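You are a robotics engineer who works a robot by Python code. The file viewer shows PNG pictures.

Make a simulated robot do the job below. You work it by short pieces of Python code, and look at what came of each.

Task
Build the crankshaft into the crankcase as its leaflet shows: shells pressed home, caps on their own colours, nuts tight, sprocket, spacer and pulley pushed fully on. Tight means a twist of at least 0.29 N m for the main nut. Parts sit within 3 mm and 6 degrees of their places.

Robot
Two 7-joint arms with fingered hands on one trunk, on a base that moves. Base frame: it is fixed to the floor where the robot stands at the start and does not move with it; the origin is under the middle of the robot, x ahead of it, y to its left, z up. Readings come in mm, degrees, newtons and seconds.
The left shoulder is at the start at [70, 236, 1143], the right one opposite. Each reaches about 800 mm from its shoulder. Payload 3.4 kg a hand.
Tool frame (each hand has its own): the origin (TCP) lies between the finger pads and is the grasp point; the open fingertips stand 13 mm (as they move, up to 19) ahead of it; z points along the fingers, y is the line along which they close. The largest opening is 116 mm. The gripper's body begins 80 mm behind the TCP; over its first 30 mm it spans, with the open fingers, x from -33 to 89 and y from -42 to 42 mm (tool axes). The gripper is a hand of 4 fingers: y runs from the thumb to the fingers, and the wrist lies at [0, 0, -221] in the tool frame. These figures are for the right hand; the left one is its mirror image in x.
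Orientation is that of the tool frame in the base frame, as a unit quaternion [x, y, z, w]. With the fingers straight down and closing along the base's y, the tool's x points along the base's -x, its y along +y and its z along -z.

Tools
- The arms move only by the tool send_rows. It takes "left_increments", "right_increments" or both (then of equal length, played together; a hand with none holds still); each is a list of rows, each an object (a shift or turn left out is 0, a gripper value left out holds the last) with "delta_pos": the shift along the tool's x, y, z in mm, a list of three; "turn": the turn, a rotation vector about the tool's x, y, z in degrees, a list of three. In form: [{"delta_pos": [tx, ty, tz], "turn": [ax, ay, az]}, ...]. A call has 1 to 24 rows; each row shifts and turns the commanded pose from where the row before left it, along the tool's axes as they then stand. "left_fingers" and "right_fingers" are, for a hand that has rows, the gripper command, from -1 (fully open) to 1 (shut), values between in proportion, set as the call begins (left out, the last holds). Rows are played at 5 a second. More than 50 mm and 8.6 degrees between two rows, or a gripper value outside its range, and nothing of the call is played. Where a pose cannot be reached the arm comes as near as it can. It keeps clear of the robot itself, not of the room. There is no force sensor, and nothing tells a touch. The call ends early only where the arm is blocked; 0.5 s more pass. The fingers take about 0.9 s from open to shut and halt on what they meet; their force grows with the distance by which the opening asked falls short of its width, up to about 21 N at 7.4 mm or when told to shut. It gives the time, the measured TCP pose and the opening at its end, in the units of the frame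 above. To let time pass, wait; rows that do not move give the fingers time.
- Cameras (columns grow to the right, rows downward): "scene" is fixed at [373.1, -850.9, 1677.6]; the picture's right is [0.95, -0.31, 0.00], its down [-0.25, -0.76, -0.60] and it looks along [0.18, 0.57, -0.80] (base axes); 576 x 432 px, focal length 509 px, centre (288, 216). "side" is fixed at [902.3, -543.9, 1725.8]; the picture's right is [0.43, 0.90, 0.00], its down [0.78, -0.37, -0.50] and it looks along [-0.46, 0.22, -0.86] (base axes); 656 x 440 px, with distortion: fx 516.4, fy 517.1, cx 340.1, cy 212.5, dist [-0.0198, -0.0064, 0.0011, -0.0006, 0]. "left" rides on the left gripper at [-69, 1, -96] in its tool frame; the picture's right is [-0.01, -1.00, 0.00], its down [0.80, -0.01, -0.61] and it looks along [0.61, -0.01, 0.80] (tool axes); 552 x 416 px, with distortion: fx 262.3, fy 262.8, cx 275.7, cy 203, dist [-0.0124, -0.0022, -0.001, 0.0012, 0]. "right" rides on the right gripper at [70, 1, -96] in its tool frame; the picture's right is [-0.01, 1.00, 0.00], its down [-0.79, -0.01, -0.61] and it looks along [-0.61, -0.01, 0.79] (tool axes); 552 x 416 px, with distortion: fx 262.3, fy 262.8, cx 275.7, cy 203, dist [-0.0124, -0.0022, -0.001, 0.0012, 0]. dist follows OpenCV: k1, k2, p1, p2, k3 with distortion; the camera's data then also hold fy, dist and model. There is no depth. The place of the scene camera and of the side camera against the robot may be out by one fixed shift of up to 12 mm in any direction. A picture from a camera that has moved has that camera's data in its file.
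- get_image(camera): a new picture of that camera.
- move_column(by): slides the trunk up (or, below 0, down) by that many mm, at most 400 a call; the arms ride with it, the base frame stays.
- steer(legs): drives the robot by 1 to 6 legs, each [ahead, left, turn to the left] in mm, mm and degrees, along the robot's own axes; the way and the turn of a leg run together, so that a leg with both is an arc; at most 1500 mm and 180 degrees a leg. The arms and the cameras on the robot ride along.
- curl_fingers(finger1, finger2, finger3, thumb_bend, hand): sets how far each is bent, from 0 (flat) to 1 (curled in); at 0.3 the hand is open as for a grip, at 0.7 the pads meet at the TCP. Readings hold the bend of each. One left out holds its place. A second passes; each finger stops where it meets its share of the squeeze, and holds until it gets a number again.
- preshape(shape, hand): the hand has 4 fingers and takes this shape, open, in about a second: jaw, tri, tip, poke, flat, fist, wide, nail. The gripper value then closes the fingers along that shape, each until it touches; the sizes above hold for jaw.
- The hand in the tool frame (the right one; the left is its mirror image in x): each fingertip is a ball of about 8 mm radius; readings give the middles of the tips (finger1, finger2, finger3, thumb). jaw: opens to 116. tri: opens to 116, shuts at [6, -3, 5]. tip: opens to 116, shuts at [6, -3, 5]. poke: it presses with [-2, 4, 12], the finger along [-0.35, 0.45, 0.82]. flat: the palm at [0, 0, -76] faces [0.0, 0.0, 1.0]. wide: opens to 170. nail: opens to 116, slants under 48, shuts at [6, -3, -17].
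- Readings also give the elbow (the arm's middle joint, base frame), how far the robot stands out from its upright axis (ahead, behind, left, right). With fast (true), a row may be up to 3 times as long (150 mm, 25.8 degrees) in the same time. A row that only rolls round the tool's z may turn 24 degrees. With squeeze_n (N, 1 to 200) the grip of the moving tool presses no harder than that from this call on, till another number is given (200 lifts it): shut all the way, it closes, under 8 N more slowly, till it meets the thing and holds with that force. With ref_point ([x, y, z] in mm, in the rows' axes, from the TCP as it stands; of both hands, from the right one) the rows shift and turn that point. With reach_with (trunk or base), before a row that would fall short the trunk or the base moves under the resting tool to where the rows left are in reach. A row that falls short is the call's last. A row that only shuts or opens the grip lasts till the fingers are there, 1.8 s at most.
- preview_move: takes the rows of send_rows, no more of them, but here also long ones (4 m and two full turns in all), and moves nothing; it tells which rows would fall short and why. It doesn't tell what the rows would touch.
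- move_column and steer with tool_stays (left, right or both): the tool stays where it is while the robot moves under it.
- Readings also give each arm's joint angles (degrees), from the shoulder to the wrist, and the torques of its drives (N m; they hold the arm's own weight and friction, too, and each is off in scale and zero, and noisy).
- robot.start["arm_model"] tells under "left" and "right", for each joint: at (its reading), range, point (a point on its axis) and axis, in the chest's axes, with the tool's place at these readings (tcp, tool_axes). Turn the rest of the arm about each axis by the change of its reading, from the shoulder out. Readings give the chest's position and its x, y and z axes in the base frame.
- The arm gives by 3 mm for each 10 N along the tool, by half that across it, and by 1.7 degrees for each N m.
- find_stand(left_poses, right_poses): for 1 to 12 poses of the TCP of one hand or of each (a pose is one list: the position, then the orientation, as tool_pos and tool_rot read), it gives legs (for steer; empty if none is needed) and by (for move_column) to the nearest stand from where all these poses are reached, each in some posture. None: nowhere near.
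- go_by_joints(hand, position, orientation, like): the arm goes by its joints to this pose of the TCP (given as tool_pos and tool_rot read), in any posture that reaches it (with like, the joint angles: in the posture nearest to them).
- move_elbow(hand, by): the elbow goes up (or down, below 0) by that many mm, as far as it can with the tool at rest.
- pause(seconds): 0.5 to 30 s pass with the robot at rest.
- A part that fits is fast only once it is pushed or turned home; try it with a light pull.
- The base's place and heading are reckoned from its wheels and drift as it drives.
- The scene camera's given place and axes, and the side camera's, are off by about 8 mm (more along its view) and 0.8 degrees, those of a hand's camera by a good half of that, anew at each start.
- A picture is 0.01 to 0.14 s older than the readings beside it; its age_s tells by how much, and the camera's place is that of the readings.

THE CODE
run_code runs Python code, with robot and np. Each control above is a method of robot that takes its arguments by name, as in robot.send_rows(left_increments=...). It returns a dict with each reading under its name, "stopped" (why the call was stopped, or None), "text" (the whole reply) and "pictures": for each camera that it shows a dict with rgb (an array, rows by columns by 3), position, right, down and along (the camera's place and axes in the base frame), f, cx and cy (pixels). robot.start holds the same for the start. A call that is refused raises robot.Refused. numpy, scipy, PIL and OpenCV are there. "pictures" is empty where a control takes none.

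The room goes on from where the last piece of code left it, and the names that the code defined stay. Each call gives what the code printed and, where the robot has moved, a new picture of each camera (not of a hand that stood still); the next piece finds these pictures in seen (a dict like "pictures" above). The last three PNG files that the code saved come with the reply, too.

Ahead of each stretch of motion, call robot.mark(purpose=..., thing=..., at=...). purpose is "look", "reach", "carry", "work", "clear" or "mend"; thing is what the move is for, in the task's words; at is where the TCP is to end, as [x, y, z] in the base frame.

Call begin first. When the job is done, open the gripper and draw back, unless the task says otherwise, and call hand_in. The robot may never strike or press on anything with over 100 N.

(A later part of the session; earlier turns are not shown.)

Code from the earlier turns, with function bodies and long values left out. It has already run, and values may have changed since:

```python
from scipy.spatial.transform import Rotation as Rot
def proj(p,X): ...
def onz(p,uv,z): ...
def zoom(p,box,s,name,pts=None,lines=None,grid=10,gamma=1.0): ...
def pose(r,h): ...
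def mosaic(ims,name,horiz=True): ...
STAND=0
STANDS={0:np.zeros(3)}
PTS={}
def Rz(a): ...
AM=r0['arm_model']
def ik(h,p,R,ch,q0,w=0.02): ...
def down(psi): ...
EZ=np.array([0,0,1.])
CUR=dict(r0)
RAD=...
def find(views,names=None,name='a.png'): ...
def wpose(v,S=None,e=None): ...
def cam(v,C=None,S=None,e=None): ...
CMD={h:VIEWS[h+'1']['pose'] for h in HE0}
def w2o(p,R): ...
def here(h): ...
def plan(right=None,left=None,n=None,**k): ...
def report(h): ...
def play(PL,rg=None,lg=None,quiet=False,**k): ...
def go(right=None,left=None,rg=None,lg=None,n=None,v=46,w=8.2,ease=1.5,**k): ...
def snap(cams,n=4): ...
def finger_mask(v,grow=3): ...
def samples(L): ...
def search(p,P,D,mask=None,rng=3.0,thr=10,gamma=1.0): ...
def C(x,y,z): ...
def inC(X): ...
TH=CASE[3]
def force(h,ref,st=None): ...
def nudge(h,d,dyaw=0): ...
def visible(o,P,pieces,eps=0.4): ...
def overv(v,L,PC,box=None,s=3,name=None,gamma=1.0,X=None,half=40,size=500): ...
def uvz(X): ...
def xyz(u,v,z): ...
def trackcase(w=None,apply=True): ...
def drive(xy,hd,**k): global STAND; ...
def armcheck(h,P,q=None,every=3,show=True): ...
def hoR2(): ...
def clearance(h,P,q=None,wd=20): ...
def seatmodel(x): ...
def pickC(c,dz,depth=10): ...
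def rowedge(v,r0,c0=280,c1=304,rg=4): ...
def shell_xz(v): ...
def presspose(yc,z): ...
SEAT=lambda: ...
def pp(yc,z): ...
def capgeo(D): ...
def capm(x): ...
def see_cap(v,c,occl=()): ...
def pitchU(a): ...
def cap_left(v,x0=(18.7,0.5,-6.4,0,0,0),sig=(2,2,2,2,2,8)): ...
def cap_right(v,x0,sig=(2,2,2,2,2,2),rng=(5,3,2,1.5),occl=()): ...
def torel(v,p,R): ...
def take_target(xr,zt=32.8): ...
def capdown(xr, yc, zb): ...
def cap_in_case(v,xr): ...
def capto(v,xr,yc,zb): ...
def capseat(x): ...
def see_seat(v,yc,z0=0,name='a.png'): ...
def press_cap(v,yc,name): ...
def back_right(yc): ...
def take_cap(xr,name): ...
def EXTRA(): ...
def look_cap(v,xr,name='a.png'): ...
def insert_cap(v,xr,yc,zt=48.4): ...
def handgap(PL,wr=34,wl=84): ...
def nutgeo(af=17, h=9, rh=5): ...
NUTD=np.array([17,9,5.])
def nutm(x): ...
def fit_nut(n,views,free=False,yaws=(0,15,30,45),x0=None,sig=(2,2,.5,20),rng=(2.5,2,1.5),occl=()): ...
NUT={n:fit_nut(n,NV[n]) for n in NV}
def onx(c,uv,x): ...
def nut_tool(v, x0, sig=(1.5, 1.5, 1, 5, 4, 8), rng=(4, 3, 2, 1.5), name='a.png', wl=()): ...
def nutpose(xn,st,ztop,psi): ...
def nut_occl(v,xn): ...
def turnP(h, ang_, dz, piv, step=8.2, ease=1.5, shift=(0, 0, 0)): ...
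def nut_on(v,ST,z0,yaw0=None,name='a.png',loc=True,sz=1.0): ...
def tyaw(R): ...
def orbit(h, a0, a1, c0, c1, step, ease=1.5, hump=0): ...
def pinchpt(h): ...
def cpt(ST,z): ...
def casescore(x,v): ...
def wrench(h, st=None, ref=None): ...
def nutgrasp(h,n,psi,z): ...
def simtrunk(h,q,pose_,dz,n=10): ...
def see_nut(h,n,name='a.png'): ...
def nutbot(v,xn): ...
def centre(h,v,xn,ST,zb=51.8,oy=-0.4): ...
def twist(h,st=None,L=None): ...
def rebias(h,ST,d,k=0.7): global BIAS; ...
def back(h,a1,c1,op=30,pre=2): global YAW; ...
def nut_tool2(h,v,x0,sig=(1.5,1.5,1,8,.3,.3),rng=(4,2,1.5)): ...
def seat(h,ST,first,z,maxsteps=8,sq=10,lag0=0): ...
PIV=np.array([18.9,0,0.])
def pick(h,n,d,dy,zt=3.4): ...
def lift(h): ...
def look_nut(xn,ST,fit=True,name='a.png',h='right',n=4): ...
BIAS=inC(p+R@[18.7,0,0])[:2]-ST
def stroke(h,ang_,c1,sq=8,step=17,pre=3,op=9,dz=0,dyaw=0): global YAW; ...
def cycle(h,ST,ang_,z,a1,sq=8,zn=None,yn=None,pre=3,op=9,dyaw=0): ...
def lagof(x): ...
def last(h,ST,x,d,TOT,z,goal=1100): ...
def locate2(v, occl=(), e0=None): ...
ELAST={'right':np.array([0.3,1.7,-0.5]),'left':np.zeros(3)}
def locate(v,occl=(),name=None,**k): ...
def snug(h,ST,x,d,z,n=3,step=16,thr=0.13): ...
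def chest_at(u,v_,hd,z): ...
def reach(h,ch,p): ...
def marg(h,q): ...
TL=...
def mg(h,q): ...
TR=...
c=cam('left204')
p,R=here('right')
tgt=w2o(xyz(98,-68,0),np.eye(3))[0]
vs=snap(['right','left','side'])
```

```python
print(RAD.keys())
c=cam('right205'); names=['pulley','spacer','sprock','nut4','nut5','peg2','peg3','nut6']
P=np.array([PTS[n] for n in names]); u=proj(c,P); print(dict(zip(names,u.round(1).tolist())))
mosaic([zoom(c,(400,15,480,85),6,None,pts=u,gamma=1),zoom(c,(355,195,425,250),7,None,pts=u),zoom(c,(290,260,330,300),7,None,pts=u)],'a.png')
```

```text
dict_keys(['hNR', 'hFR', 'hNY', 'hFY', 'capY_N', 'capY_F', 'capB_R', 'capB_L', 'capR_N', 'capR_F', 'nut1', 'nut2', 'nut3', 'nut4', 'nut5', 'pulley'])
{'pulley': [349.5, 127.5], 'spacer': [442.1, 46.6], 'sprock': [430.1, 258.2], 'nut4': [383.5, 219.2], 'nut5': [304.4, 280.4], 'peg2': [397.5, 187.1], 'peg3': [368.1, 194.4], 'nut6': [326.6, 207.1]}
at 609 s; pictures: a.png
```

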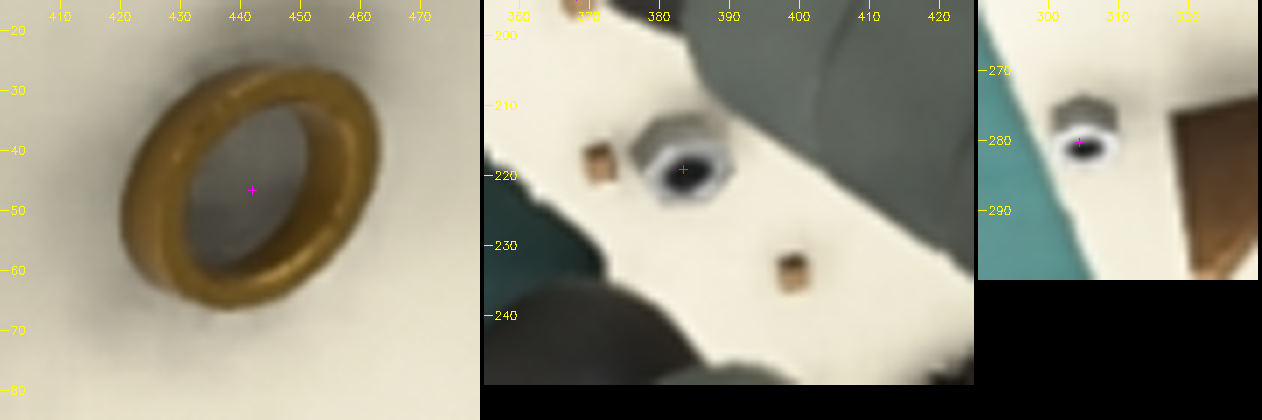

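```python
cl=cam('left204')
PEG=[onz(c,np.array(u),795) for u in ((371.5,218.8),(399,234.2))]+[onz(cl,np.array(u)/2,795) for u in ((240,297),(428,299),(523,300),(617,301),(711,303),(438,366),(524,367),(611,368),(697,368))]+[PTS['peg2'],PTS['peg3']]
print([uvz(p).round() for p in PEG])
for psi in (-3.2,56.8,116.8,176.8,236.8):
    p,R=nutgrasp('right','nut4',psi,804); dm=99
    for x_ in (19,-19):
        for y_ in np.linspace(8 if x_<0 else 14,24,6):
            for s in (1,-1):
                t=p+R@[x_,s*y_,0]; dm=min(dm,min(np.linalg.norm((t-q)[:2]) for q in PEG))
    print(psi,'nearest peg to a fingertip centre %.1f'%dm)
```

```text
[array([513., -96., 795.]), array([474., -51., 795.]), array([ 472., -141.,  795.]), array([472., -50., 795.]), array([472.,  -4., 795.]), array([472.,  41., 795.]), array([472.,  86., 795.]), array([510., -50., 795.]), array([510.,  -4., 795.]), array([510.,  41., 795.]), array([509.,  86., 795.]), array([ 474., -143.,  795.]), array([ 513., -143.,  795.])]
-3.2 nearest peg to a fingertip centre 20.4
56.8 nearest peg to a fingertip centre 5.9
116.8 nearest peg to a fingertip centre 4.4
176.8 nearest peg to a fingertip centre 17.0
236.8 nearest peg to a fingertip centre 9.7
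at 609 s; pictures: none, as the robot has not moved
```

```python
p,R=here('right'); g=nutgrasp('right','nut4',176.8,825)
wps=[(g[0]+[10,-25,70],down(165)),(g[0]+[0,0,20],g[1]),(g[0],g[1],20)]
PL=plan(right=wps); clearance('right',PL['right'])
robot.mark(purpose='reach',thing='fourth main nut',at=[float(x) for x in w2o(*g)[0]])
play(PL)
x,d,dy=see_nut('right','nut4')
```

```text
right 15 case clearance 144 lowest 892 end q [  55   44  -83  117 -120   86    7] margin J4 18
right t 612.7 w [483.53 -30.88 824.8 ] meas-cmd [-1.92 -1.64 -0.2 ] [ 0.11 -0.12  0.64] grip 27.2 
   q [54.5, 43.9, -82.8, 118.1, -120.9, 85.9, 7.0] tq [8.95, 1.99, 4.94, 3.25, -0.03, -0.07, 0.0] chest z 1205.4
views ['right206']
nut [505.19 -30.79 799.5   10.99] in tool [21.66  0.89 25.83] turn 13.5
at 613 s; pictures: scene, right, side, a.png
```

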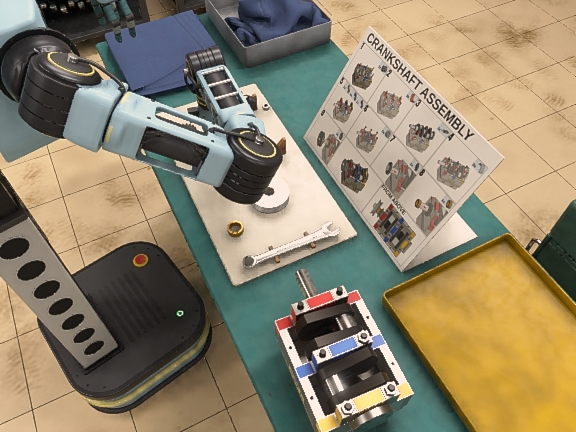

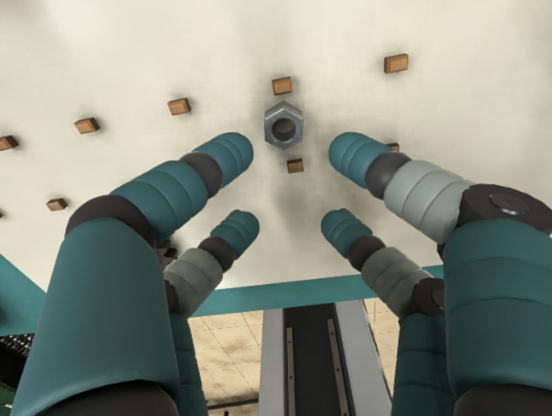

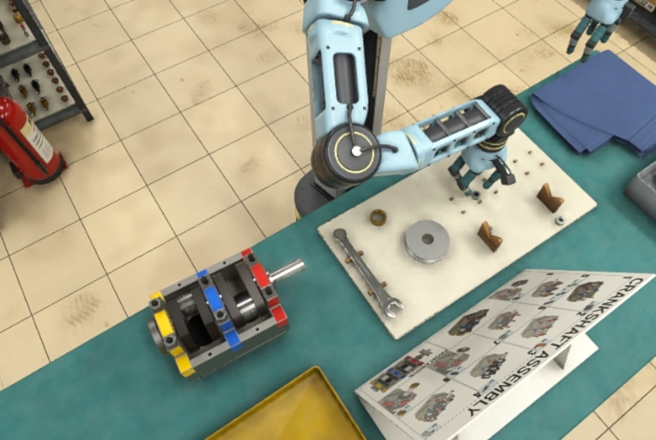

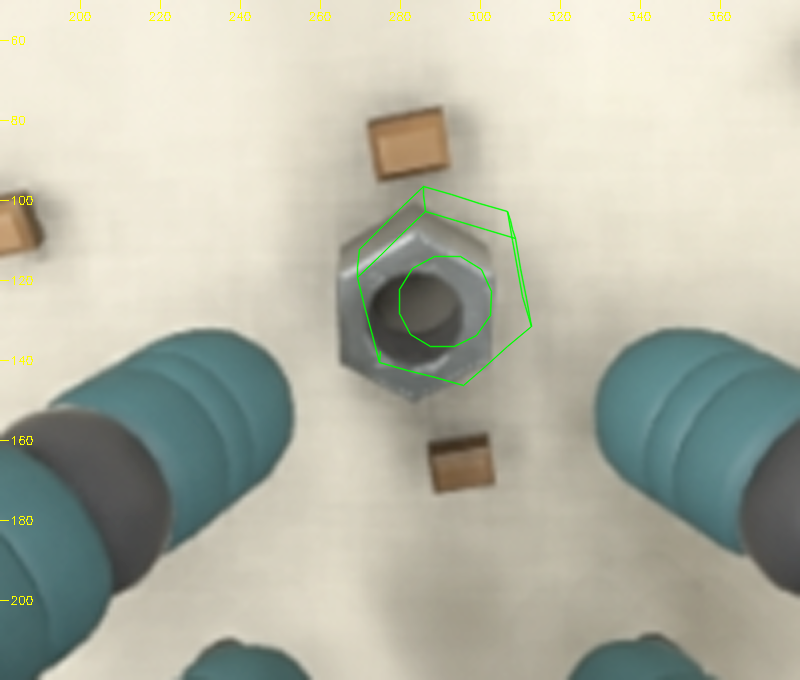

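```python
def see_nut(h,n,name='a.png',v=None,px=None,yaws=None):
    v=v or snap([h])[0]; c=cam(v); best=None; fm=finger_mask(v,2); X0=NUT[n][:3] if px is None else onz(c,np.array(px,float),799.5)
    L0,P0=nutgeo(*NUTD)
    for o in ([(0,0),(3,0),(-3,0),(0,3),(0,-3)] if px is None else [(0,0)]):
        x=fit_nut(n,[v],yaws=yaws or (NUT[n][3],),x0=X0+np.r_[o,0],sig=(3,3,.01,5),rng=(4,2,1.5))
        L,PC=nutm(x); P,D=samples(L); vi=np.where(visible(c['position'],P,PC))[0]; i,u,nn=search(c,P[vi],D[vi],fm,1.5,8,0.8)
        sc=np.exp(-(((proj(c,P[vi][i])-u)*nn).sum(1)/0.6)**2).sum() if len(i) else 0
        if best is None or sc>best[0]: best=(sc,x)
    x=best[1]; NUT[n]=x.copy(); tp,tR=wpose(v); d=tR.T@(x[:3]-tp); dy=(x[3]-tyaw(tR)+30)%60-30; print('nut',x,'score %.0f'%best[0],'in tool',d,'turn %.1f'%dy)
    L,PC=nutm(x); u=proj(c,x[None,:3])[0]; overv(v,L,PC,box=(u[0]-100,u[1]-80,u[0]+100,u[1]+90),s=4,name=name,gamma=.8); return x,d,dy
x,d,dy=see_nut('right','nut4',v='right206')
if abs(d[1]+2.5)<1.2 and abs(dy)<5:
    d,dy=pick('right','nut4',d,dy,zt=4.2)
```

```text
nut [503.32 -27.56 799.5   57.16] score 34 in tool [19.64 -2.26 25.83] turn -0.3
right t 613.9 w [485.76 -28.71 803.6 ] meas-cmd [-0.56 -1.75  0.23] [ 0.11 -0.12  0.91] grip 27.3 
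   q [53.0, 42.8, -84.1, 114.9, -122.9, 83.5, 6.0] tq [8.38, 2.02, 4.28, 2.36, -0.14, -0.18, -0.01] chest z 1205.5
   push on the world F [ 1.34  1.52 -3.95] M [-0.22  0.19  0.01]
views ['right207']
nut [503.23 -27.84 799.5   57.02] score 21 in tool [17.26 -1.15  5.06] turn -0.4
at 614 s; pictures: scene, right, side, a.png, b.png
```

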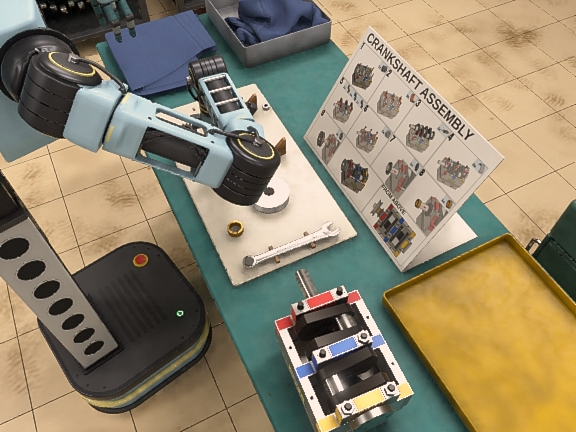

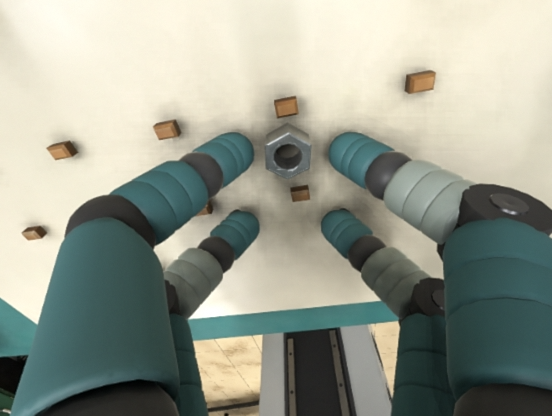

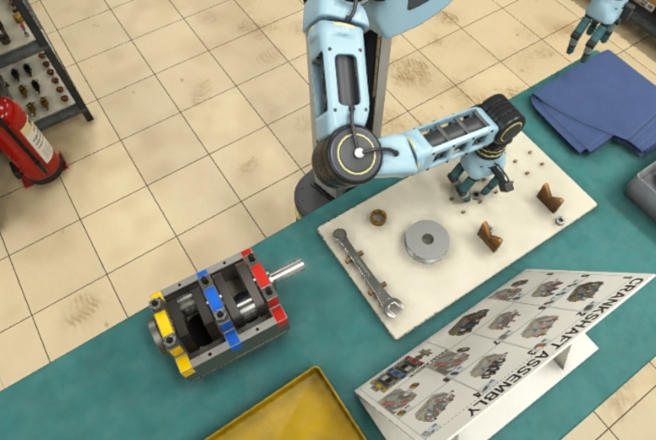

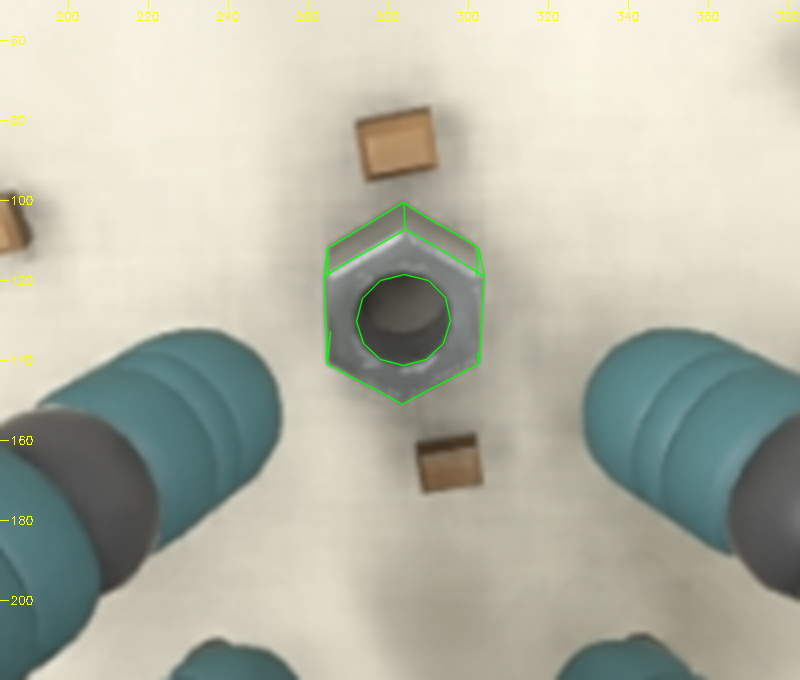

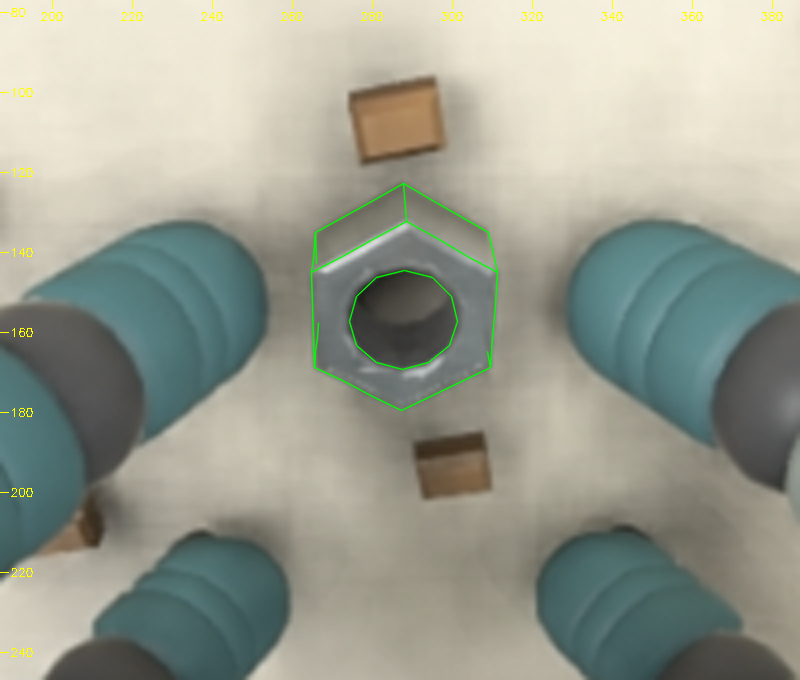

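```python
ST=(-34,0.0)
go(right=[nudge('right',[-1.5,-0.6,1.0])],n=1)
xn=lift('right')
STANDS[STAND][:2]+=np.array([504.3,-30.3])-NUT['nut4'][:2]; print(STANDS[STAND])
YAW=TH+226
p,R=here('right'); hv=nutpose(xn,ST,64,YAW)
wps=[(p+[0,-25,75],down(182)),(np.array([500,-380,1005.]),down(205)),(hv[0]+[0,50,42],down(YAW-8)),(hv[0]+[0,0,12],hv[1]),(hv[0],hv[1],10)]
PL=plan(right=wps); Q=clearance('right',PL['right']); armcheck('right',PL['right'],every=4);
```

```text
right t 614.6 w [483.66 -28.68 804.3 ] meas-cmd [-1.19 -2.42  1.93] [-0.   -0.11  1.03] grip 29.8 
   q [52.9, 42.4, -84.2, 114.7, -123.0, 83.7, 6.1] tq [8.02, 0.86, 3.89, 3.46, 0.21, -0.27, 0.06] chest z 1205.4
right t 615.7 w [484.87 -27.8  803.  ] meas-cmd [ 0.01 -1.52  0.63] [ 0.11 -0.12  0.91] grip 17.3 
   q [52.9, 42.4, -84.3, 114.7, -123.2, 83.4, 6.2] tq [9.32, 1.93, 4.41, 2.53, -0.06, 0.04, 0.03] chest z 1205.4
   tips [[19.5, 13.6, 3.9], [-18.6, 9.3, 2.3], [-19.3, -9.8, 2.3], [17.9, -15.9, 4.0]]
right t 617.2 w [484.27 -28.09 826.5 ] meas-cmd [-0.59 -1.82  0.13] [ 0.11 -0.12  0.91] grip 16.4 
   q [54.7, 43.4, -82.5, 117.5, -120.6, 86.2, 6.9] tq [10.11, 1.1, 5.27, 3.2, 0.07, 0.06, 0.05] chest z 1205.4
views ['right208']
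nut in tool [18.2  -0.24  3.59  3.2   0.27  0.15]
[-0.23 -5.42 -0.73]
right 18 case clearance 83 lowest 907 end q [  72  124  -88   89  -79   78 -155] margin J4 2
0 [  56   44  -82  119 -119   88    7] elbow [ 435 -396 1089] wrist [ 478  -96 1062] tcp [478 -96 840]
4 [  61   76  -72  139 -102   88  -16] elbow [ 363 -504 1169] wrist [ 466 -217 1155] tcp [ 466 -217  934]
8 [ 66 117 -70 139 -85  80 -67] elbow [ 195 -541 1256] wrist [ 452 -384 1208] tcp [ 452 -384  987]
12 [  70  130  -77  115  -79   82 -119] elbow [ 134 -526 1266] wrist [ 435 -557 1229] tcp [ 435 -557 1007]
16 [  72  124  -87   89  -79   78 -155] elbow [ 157 -536 1248] wrist [ 421 -678 1191] tcp [ 421 -678  970]
17 [  72  124  -88   89  -79   78 -155] elbow [ 157 -536 1248] wrist [ 421 -678 1188] tcp [ 421 -678  967]
at 617 s; pictures: scene, right, side, a.png
```

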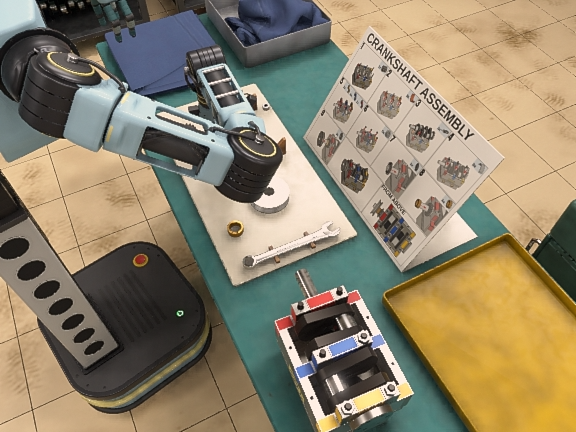

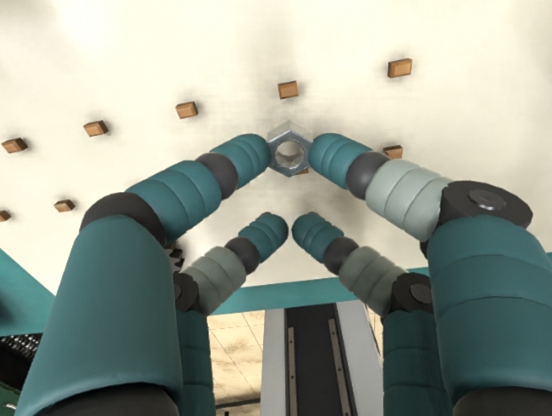

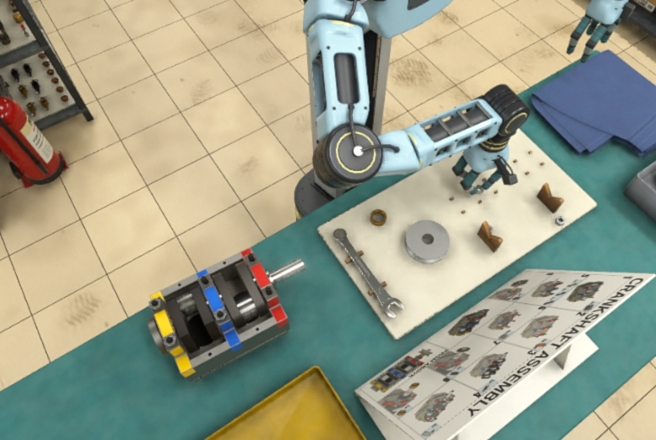

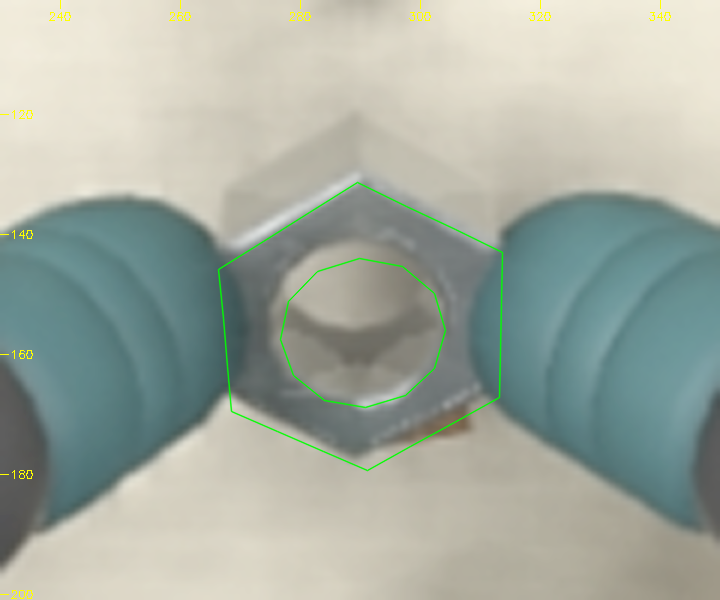

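```python
def resync(h,n=4,pos=True):
    # mean of measured minus commanded over the last readings at rest
    p,R=pose(CUR,h); cp,cR=CMD[h]; rv=Rot.from_matrix(R@cR.T).as_rotvec(degrees=True); CMD[h]=((p if pos else cp),Rz(rv[2])@cR)
CMD['right']=(CMD['right'][0]+[-0.5,-1.7,0],Rz(0.85)@CMD['right'][1]); xn=np.array([19.0,-0.3,3.6,0,0,0])
YAW=TH+222
p,R=here('right'); hv=nutpose(xn,ST,64,YAW)
wps=[(p+[25,-15,75],down(182)),(np.array([570,-330,1005.]),down(205)),(hv[0]+[15,50,42],down(YAW-8)),(hv[0]+[0,0,12],hv[1]),(hv[0],hv[1],10)]
PL=plan(right=wps); Q=clearance('right',PL['right'])
robot.mark(purpose='carry',thing='fourth main nut',at=[float(x) for x in PL['right'][-1][0]])
play(PL); ELAST['right']=np.zeros(3)
v,xn=look_nut(xn,ST)
```

```text
right 18 case clearance 83 lowest 908 end q [  72  124  -88   89  -79   78 -151] margin J4 13
right t 621.9 w [ 500.79 -615.9   965.8 ] meas-cmd [-2.16  2.16 -1.12] [ 0.24 -0.27 -0.32] grip 14.4 
   q [71.6, 125.5, -87.3, 90.4, -79.0, 77.4, -150.7] tq [-1.14, 5.14, 6.13, -0.67, 0.06, 0.0, 0.04] chest z 1203.6
views ['right209']
nut in tool [19.61 -0.06  3.58  0.89  0.12 -0.21]
right209 score 89 eps [-0.31  0.26 -0.47 -0.02  0.06  0.14]
tool in case [-49.95  -9.56  66.63] [   0.38    0.22 -138.23] cmd [-47.92 -12.94  67.6 ]
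nut bottom off the stud [-1.32  3.56 53.86]
at 622 s; pictures: scene, right, side, a.png
```

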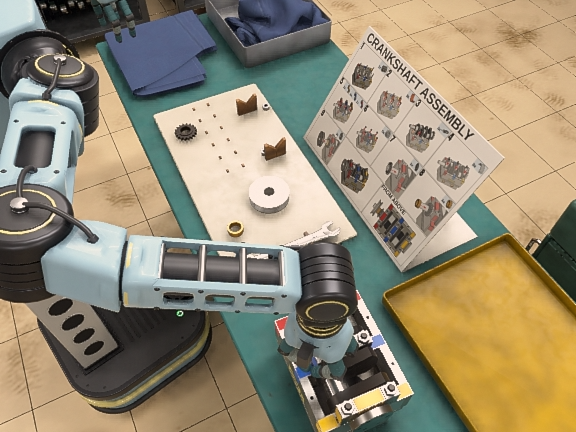

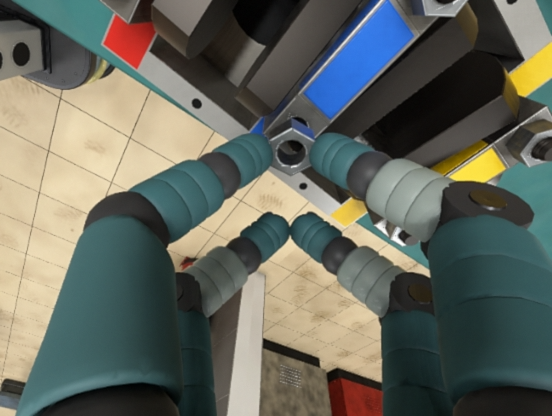

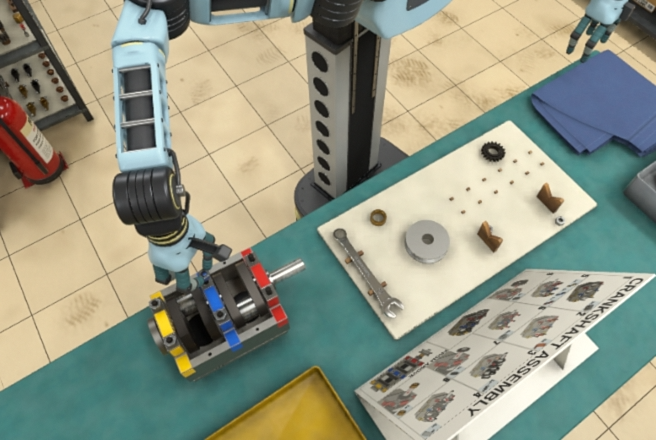

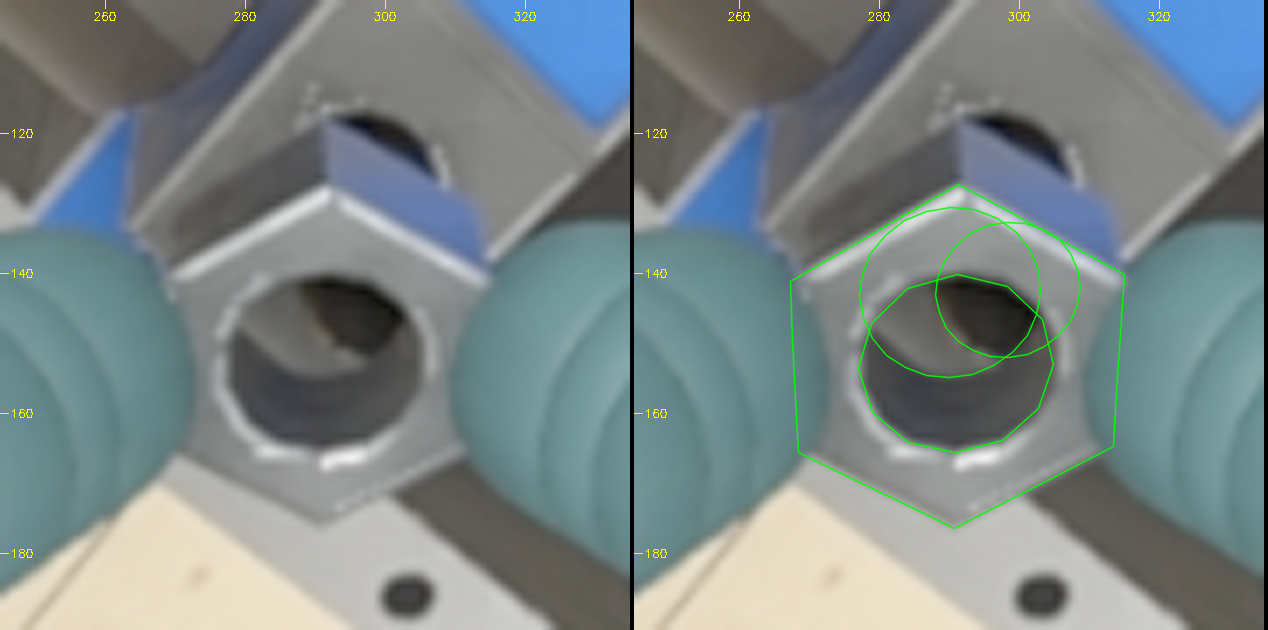

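```python
centre('right',v,xn,ST,zb=52.0,oy=0)
v,xn=look_nut(xn,ST)
```

```text
shift [ 1.32 -3.56 -1.86]
right t 622.6 w [ 502.23 -620.22  964.3 ] meas-cmd [-2.27  1.3  -0.76] [ 0.3  -0.12 -0.37] grip 14.4 
   q [71.6, 124.9, -87.8, 89.3, -78.8, 77.1, -151.4] tq [-0.69, 4.35, 5.75, -1.06, 0.04, -0.06, 0.0] chest z 1203.6
views ['right210']
nut in tool [19.63 -0.04  3.54  1.06  0.24 -0.36]
right210 score 86 eps [-0.3   0.87 -1.61 -0.01  0.02  0.16]
tool in case [-48.94 -12.87  63.67] [   0.31    0.3  -138.21] cmd [-46.6  -16.5   65.74]
nut bottom off the stud [-0.31  0.24 50.94]
at 623 s; pictures: scene, right, side, a.png
```

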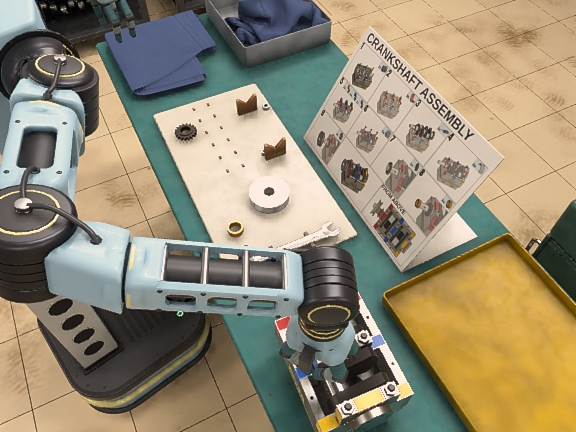

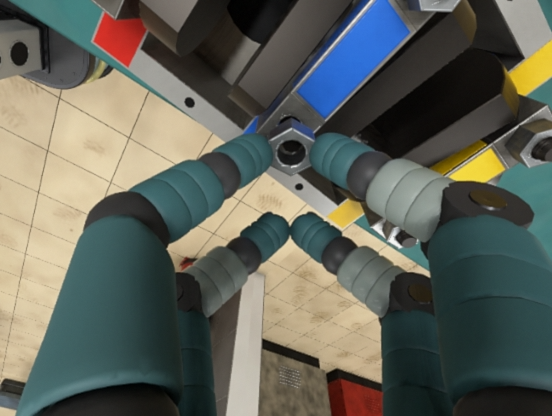

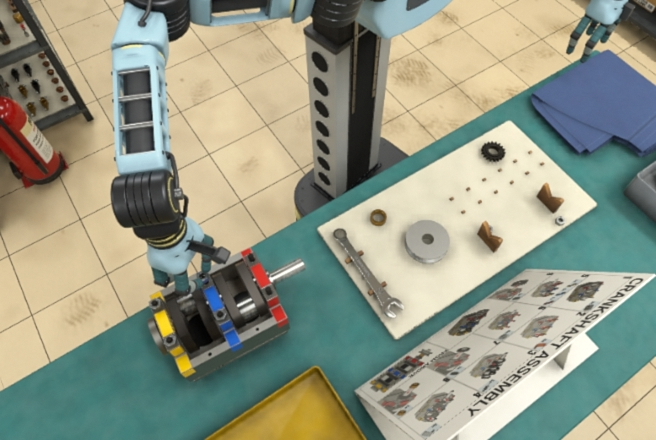

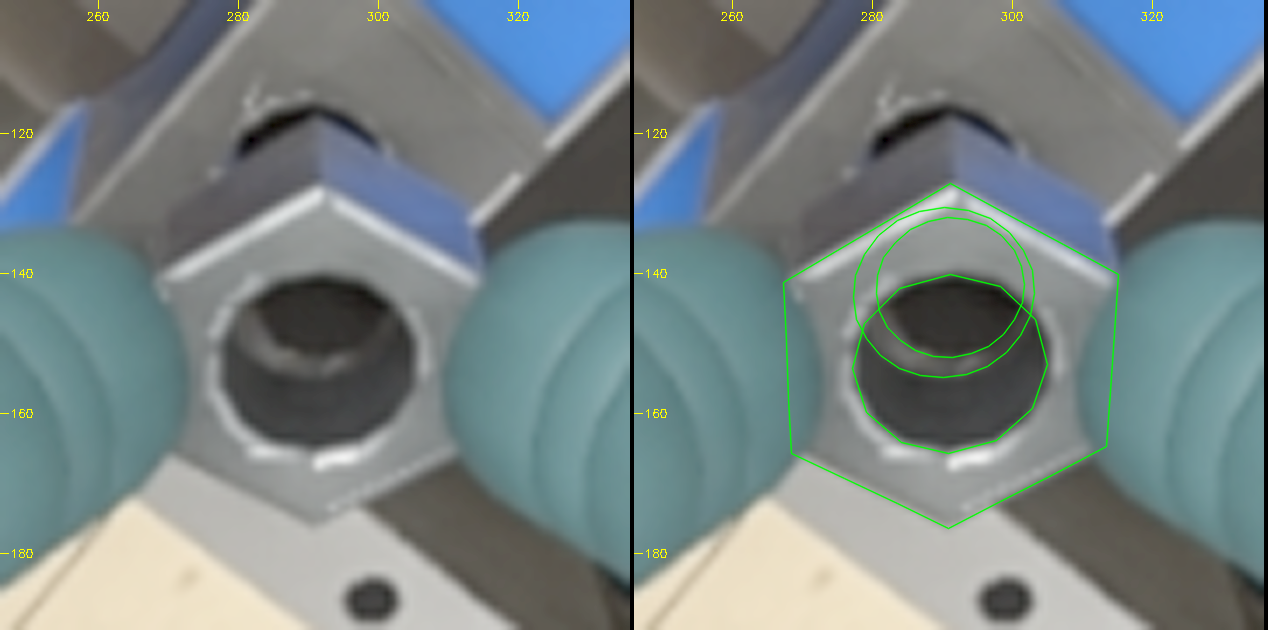

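```python
def slide(h,dz,dxy=(0,0)):
    p,R=here(h); d=Rz(TH)@np.r_[dxy,0]; ref=dict(CUR)
    go(**{h:[(p+d+[0,0,-3],R,3.5),(p+d+[0,0,-dz],R,3.5)]},ease=0.6); print(wrench(h),CUR[h+'_fingertips']); force(h,ref)
    v=snap([h],2)[0]; zoom(cam(v),(245,100,335,190),7,'a.png',gamma=.6,grid=20)
slide('right',12.3,(0.2,-0.2))
```

```text
right t 623.9 w [ 502.93 -620.73  952.2 ] meas-cmd [-1.78  0.98 -0.56] [ 0.2  -0.17 -0.37] grip 14.4 
   q [71.6, 124.3, -89.5, 88.8, -78.8, 75.3, -151.5] tq [-0.87, 3.83, 4.53, -0.5, 0.15, 0.0, 0.05] chest z 1203.7
[0.07 0.12 0.05] [[19.5, 13.6, 3.9], [-20.0, 7.7, 2.6], [-18.9, -7.4, 2.2], [17.6, -14.9, 3.8]]
   push on the world F [-0.77  1.4  -3.56] M [-0.19 -0.15 -0.05]
views ['right211']
at 624 s; pictures: scene, right, side, a.png
```

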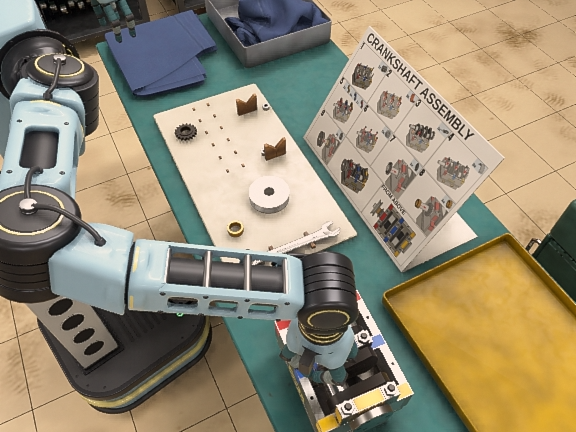

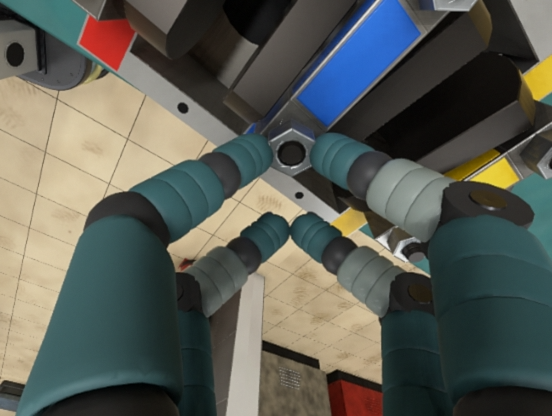

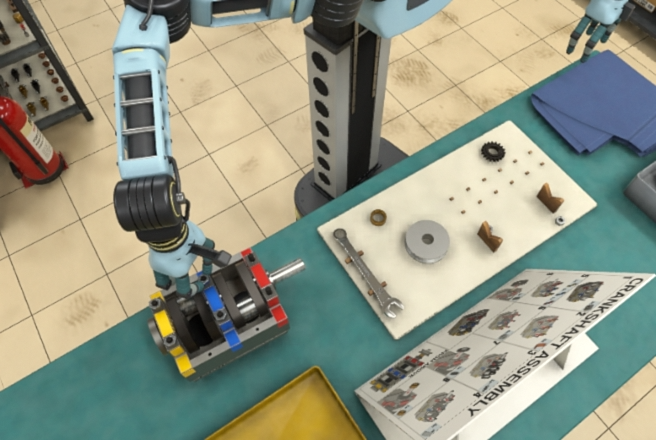

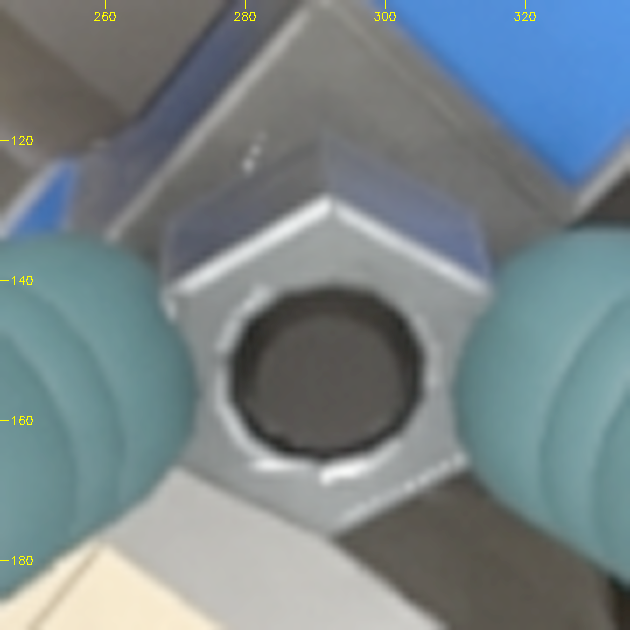

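```python
def rundown(h,ST,zs,xn):
    global BIAS
    p,R=here(h); BIAS=inC(p+R@[min(max(xn[0],18.7),19.6),0,0])[:2]-ST; y0=YAW-TH+xn[3]; A0=YAW
    x,d=cycle(h,ST,305,zs[0],A0+2,sq=5,zn=47.9,pre=0,op=7); TOT=296+((y0-x[3]-296+30)%60-30); print('== total %.0f lag %.1f'%(TOT,lagof(x)))
    for k in (1,2):
        if np.linalg.norm(d[:2]-PIV[:2])>3.2 or abs(lagof(x))>12 or np.abs(wrench(h)[:2]).max()>0.5: print('CHECK'); break
        rebias(h,ST,d,0.8); y1=x[3]
        x,d=cycle(h,ST,305,zs[k],YAW+lagof(x),zn=47.9-1.25*k,dyaw=lagof(x)); TOT+=300-((x[3]-y1+30)%60-30); print('== total %.0f lag %.1f'%(TOT,lagof(x)))
    return x,d,TOT
robot.mark(purpose='work',thing='fourth main nut',at=[float(x) for x in CMD['right'][0]])
x,d,TOT=rundown('right',ST,(52.9,52.3,52.1),xn)
```

```text
right t 628.6 w [ 519.56 -626.14  950.  ] meas-cmd [-2.35  0.05 -2.22] [0.23 0.11 0.23] grip 14.4 
   q [45.6, 121.6, -80.0, 84.5, -62.9, 64.9, 148.6] tq [0.44, 9.93, 5.55, -2.11, 0.31, -0.18, 0.09] chest z 1203.6
right t 633.3 w [ 504.82 -621.55  955.2 ] meas-cmd [-0.85  0.12 -0.02] [ 0.37  0.29 -0.11] grip 31.7 
   q [72.2, 123.6, -89.1, 88.0, -79.2, 76.7, -153.7] tq [-0.25, 5.04, 6.04, -0.74, 0.05, 0.07, -0.03] chest z 1202.8
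twist at the stroke end 0.06 side [-1.38  0.72] [[19.2, 14.6, 4.9], [-20.0, 7.7, 2.6], [-18.9, -7.4, 2.2], [17.6, -14.9, 3.8]] now [ 0.09  0.02 -0.03]
views ['right212', 'side212']
case moved [-0.08 -0.16 -0.   -0.13]
right212 score 74 eps [-0.03  0.92 -0.83 -0.03  0.1   0.03]
tool in case [-46.38 -14.74  55.18] [  -0.23    0.59 -136.03] cmd [-45.3  -16.66  55.9 ]
nut on stud: off -0.02 -0.88 top 48.37 yaw 44.2 (score 28); in tool [18.51 -1.33  6.83] turn in the tool 0.2
== total 299 lag 0.1
bias [ 1.3  -2.95]
right t 639.4 w [ 520.17 -625.65  950.1 ] meas-cmd [-1.41 -0.07 -1.52] [0.   0.   0.11] grip 12.9 
   q [48.6, 121.2, -81.4, 84.6, -65.1, 65.6, 147.4] tq [1.09, 11.57, 5.94, -2.91, -0.04, 0.09, 0.03] chest z 1206.3
right t 644.8 w [ 502.52 -621.52  953.2 ] meas-cmd [-2.16 -0.34 -1.42] [ 0.16  0.2  -0.28] grip 31.0 
   q [73.2, 123.7, -90.3, 88.4, -80.0, 76.2, -153.4] tq [-0.64, 3.85, 5.66, -0.8, 0.06, -0.04, 0.03] chest z 1206.4
twist at the stroke end 0.04 side [0.47 0.  ] [[18.5, 13.3, 5.2], [-18.7, 7.3, 1.5], [-19.7, -5.8, 1.7], [18.0, -15.1, 3.4]] now [-0.01  0.07  0.03]
views ['right213', 'side213']
case moved [-0.01  0.12 -0.    0.03]
right213 score 73 eps [-0.17  1.32 -0.96 -0.04  0.08 -0.12]
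tool in case [-48.85 -14.4   53.74] [  -0.25    0.2  -136.24] cmd [-46.26 -16.22  55.3 ]
nut on stud: off -0.46 -0.55 top 47.25 yaw 44.5 (score 27); in tool [19.99 -0.02  6.45] turn in the tool 0.7
== total 599 lag 0.3
bias [ 1.92 -2.43]
right t 650.0 w [ 520.37 -625.05  950.5 ] meas-cmd [-1.88 -0.16 -0.92] [ 0.09 -0.07  0.21] grip 12.0 
   q [47.9, 121.1, -81.0, 84.4, -64.6, 65.5, 146.8] tq [0.92, 9.94, 6.53, -2.83, 0.3, -0.46, 0.1] chest z 1206.0
right t 654.7 w [ 504.62 -621.55  953.9 ] meas-cmd [-0.71 -0.93 -0.52] [ 0.25 -0.27  0.02] grip 29.1 
   q [72.2, 123.9, -89.4, 88.5, -79.1, 76.0, -154.1] tq [-1.05, 4.29, 5.86, -0.7, 0.08, -0.01, -0.02] chest z 1203.5
twist at the stroke end 0.05 side [-2.4  -0.06] [[19.2, 14.3, 3.9], [-18.8, 6.9, 0.6], [-19.1, -5.7, 1.3], [17.9, -14.0, 5.0]] now [ 0.03  0.08 -0.02]
views ['right214', 'side214']
case moved [ 0.03 -0.01 -0.    0.04]
right214 score 72 eps [ 0.    1.39 -0.03 -0.13  0.07  0.03]
tool in case [-46.5  -13.84  54.89] [   0.35    0.13 -135.54] cmd [-45.61 -15.64  55.1 ]
nut on stud: off -0.08 -0.75 top 46.45 yaw 44.2 (score 26); in tool [17.98 -0.64  8.53] turn in the tool -0.3
== total 899 lag -0.2
at 655 s; pictures: scene, right, side, a.png
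```

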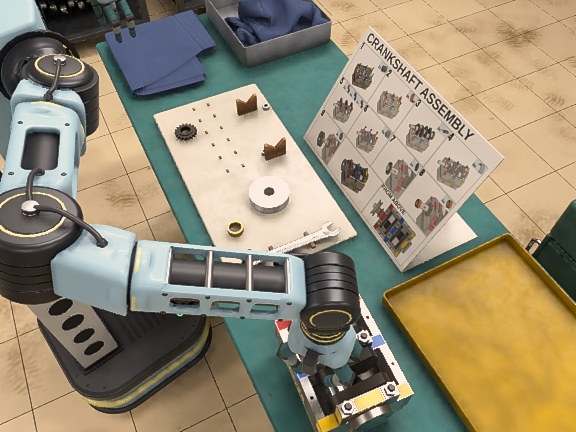

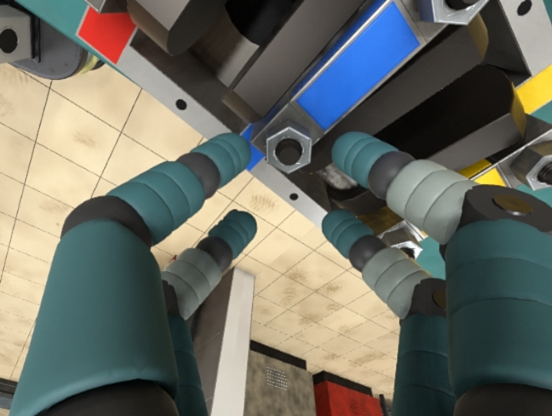

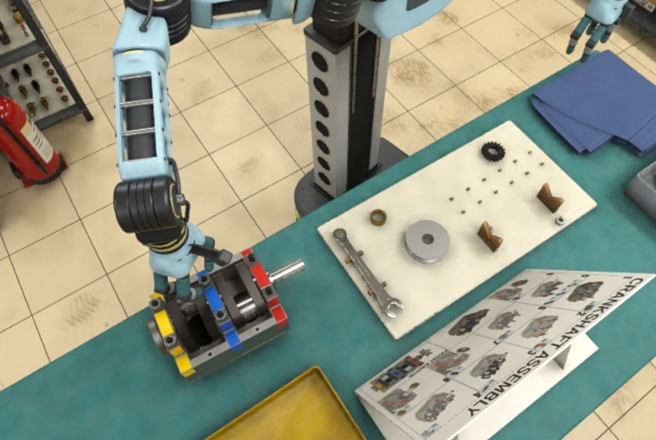

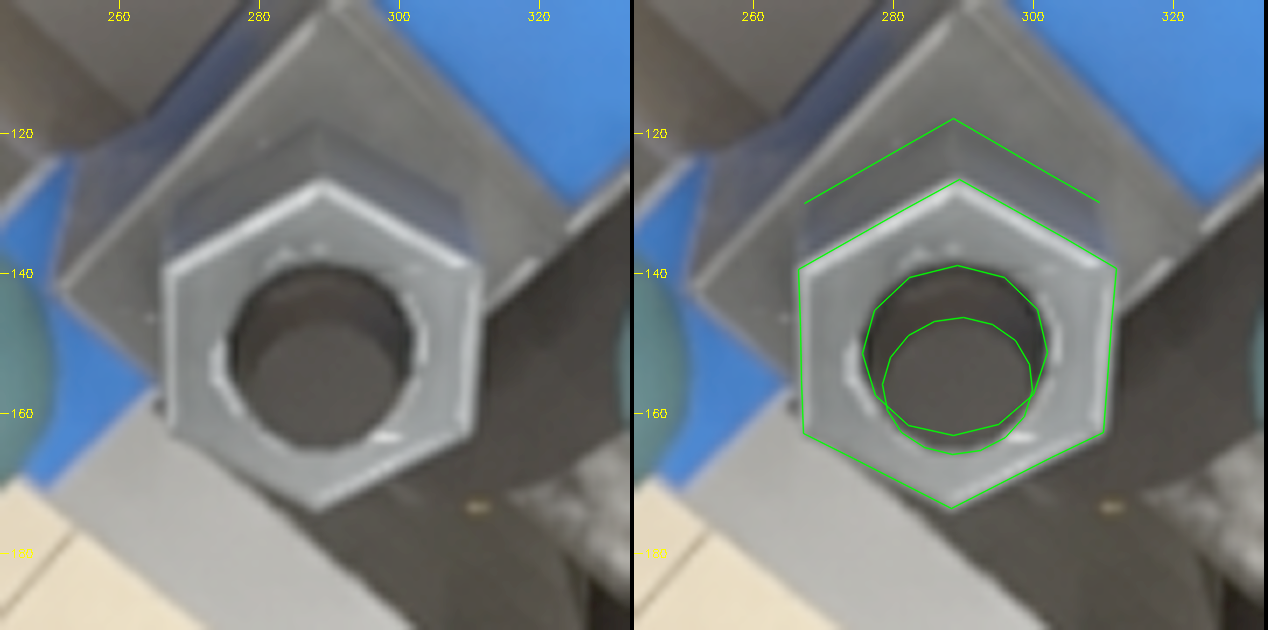

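```python
def finish(h,ST,x,d,TOT,z,goal=1085,n=7,thr=0.125):
    rebias(h,ST,d,0.7); c1=cpt(ST,z); y1=x[3]; ya=YAW+lagof(x)
    for k in range(n+1):
        stroke(h,goal-TOT+5 if k==0 else 16,c1,sq=9,pre=3 if k==0 else 0,step=17 if k==0 else 16,dyaw=lagof(x) if k==0 else 0); T=twist(h); print('   at %.0f twist %.2f'%(TOT+ya-YAW,T),'side',wrench(h)[:2]/0.225)
        if T>thr or np.abs(wrench(h)[:2]).max()>1.6: break
    w=snap([h],1)[0]
    p,R=here(h); play({h:[CMD[h],w2o(p+EZ*2,R),w2o(p+EZ*5,R)]},**{h[0]+'g':30})
    zoom(cam(w),(240,100,340,200),4,'b.png',gamma=.6,grid=20)
    vs=snap([h,'side']); trackcase(vs[1]); x,d=nut_on(vs[0],ST,44.8,None,sz=0.5); e=ya-YAW-15; e+=((y1-x[3]-e)+30)%60-30; print('hand turned',ya-YAW,'nut',e,'total',TOT+e); return x,d
x,d=finish('right',ST,x,d,TOT,51.6)
```

```text
bias [ 1.11 -2.53]
right t 658.5 w [ 531.25 -595.39  949.5 ] meas-cmd [-1.01 -0.05 -1.42] [ 0.29 -0.14 -0.29] grip 13.7 
   q [59.1, 120.5, -83.5, 90.1, -73.6, 69.8, 41.6] tq [0.73, 8.14, 6.64, -2.31, -0.23, -0.03, 0.0] chest z 1206.8
   at 1090 twist 0.02 side [0.82 0.73]
right t 659.6 w [ 534.69 -600.53  951.  ] meas-cmd [-0.11 -0.58  0.08] [ 0.36 -0.05 -0.07] grip 13.0 
   q [58.2, 119.9, -82.7, 88.3, -72.9, 70.3, 56.4] tq [0.17, 9.14, 6.31, -2.24, -0.54, 0.0, 0.06] chest z 1205.5
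   at 1106 twist 0.10 side [2.2  1.46]
right t 660.7 w [ 533.72 -605.92  950.5 ] meas-cmd [-2.25 -0.86 -0.42] [0.45 0.14 0.21] grip 12.7 
   q [56.1, 119.3, -82.0, 86.7, -71.3, 69.6, 70.9] tq [0.3, 9.71, 5.93, -2.31, -0.46, -0.25, 0.1] chest z 1205.5
   at 1122 twist 0.15 side [ 2.58 -0.28]
views ['right215']
right t 662.5 w [ 535.51 -606.64  955.9 ] meas-cmd [-0.45 -1.56 -0.02] [0.45 0.14 0.1 ] grip 29.7 
   q [56.0, 119.5, -81.2, 86.6, -71.3, 70.4, 70.8] tq [0.25, 8.51, 5.67, -1.74, 0.07, 0.11, -0.02] chest z 1205.5
views ['right216', 'side216']
case moved [-0.09  0.16  0.   -0.02]
right216 score 169 eps [-0.5   2.71 -1.46  0.11 -0.08  0.06]
tool in case [-14.73  -0.96  54.81] [0.53 0.04 1.25] cmd [-13.91  -2.35  56.6 ]
nut on stud: off 0.02 -0.55 top 44.30 yaw 14.0 (score 29); in tool [19.24  0.73 10.52] turn in the tool 12.8
hand turned 223.15201946548086 nut 210.2096721776532 total 1109.0576527121723
at 663 s; pictures: scene, right, side, b.png, a.png
```

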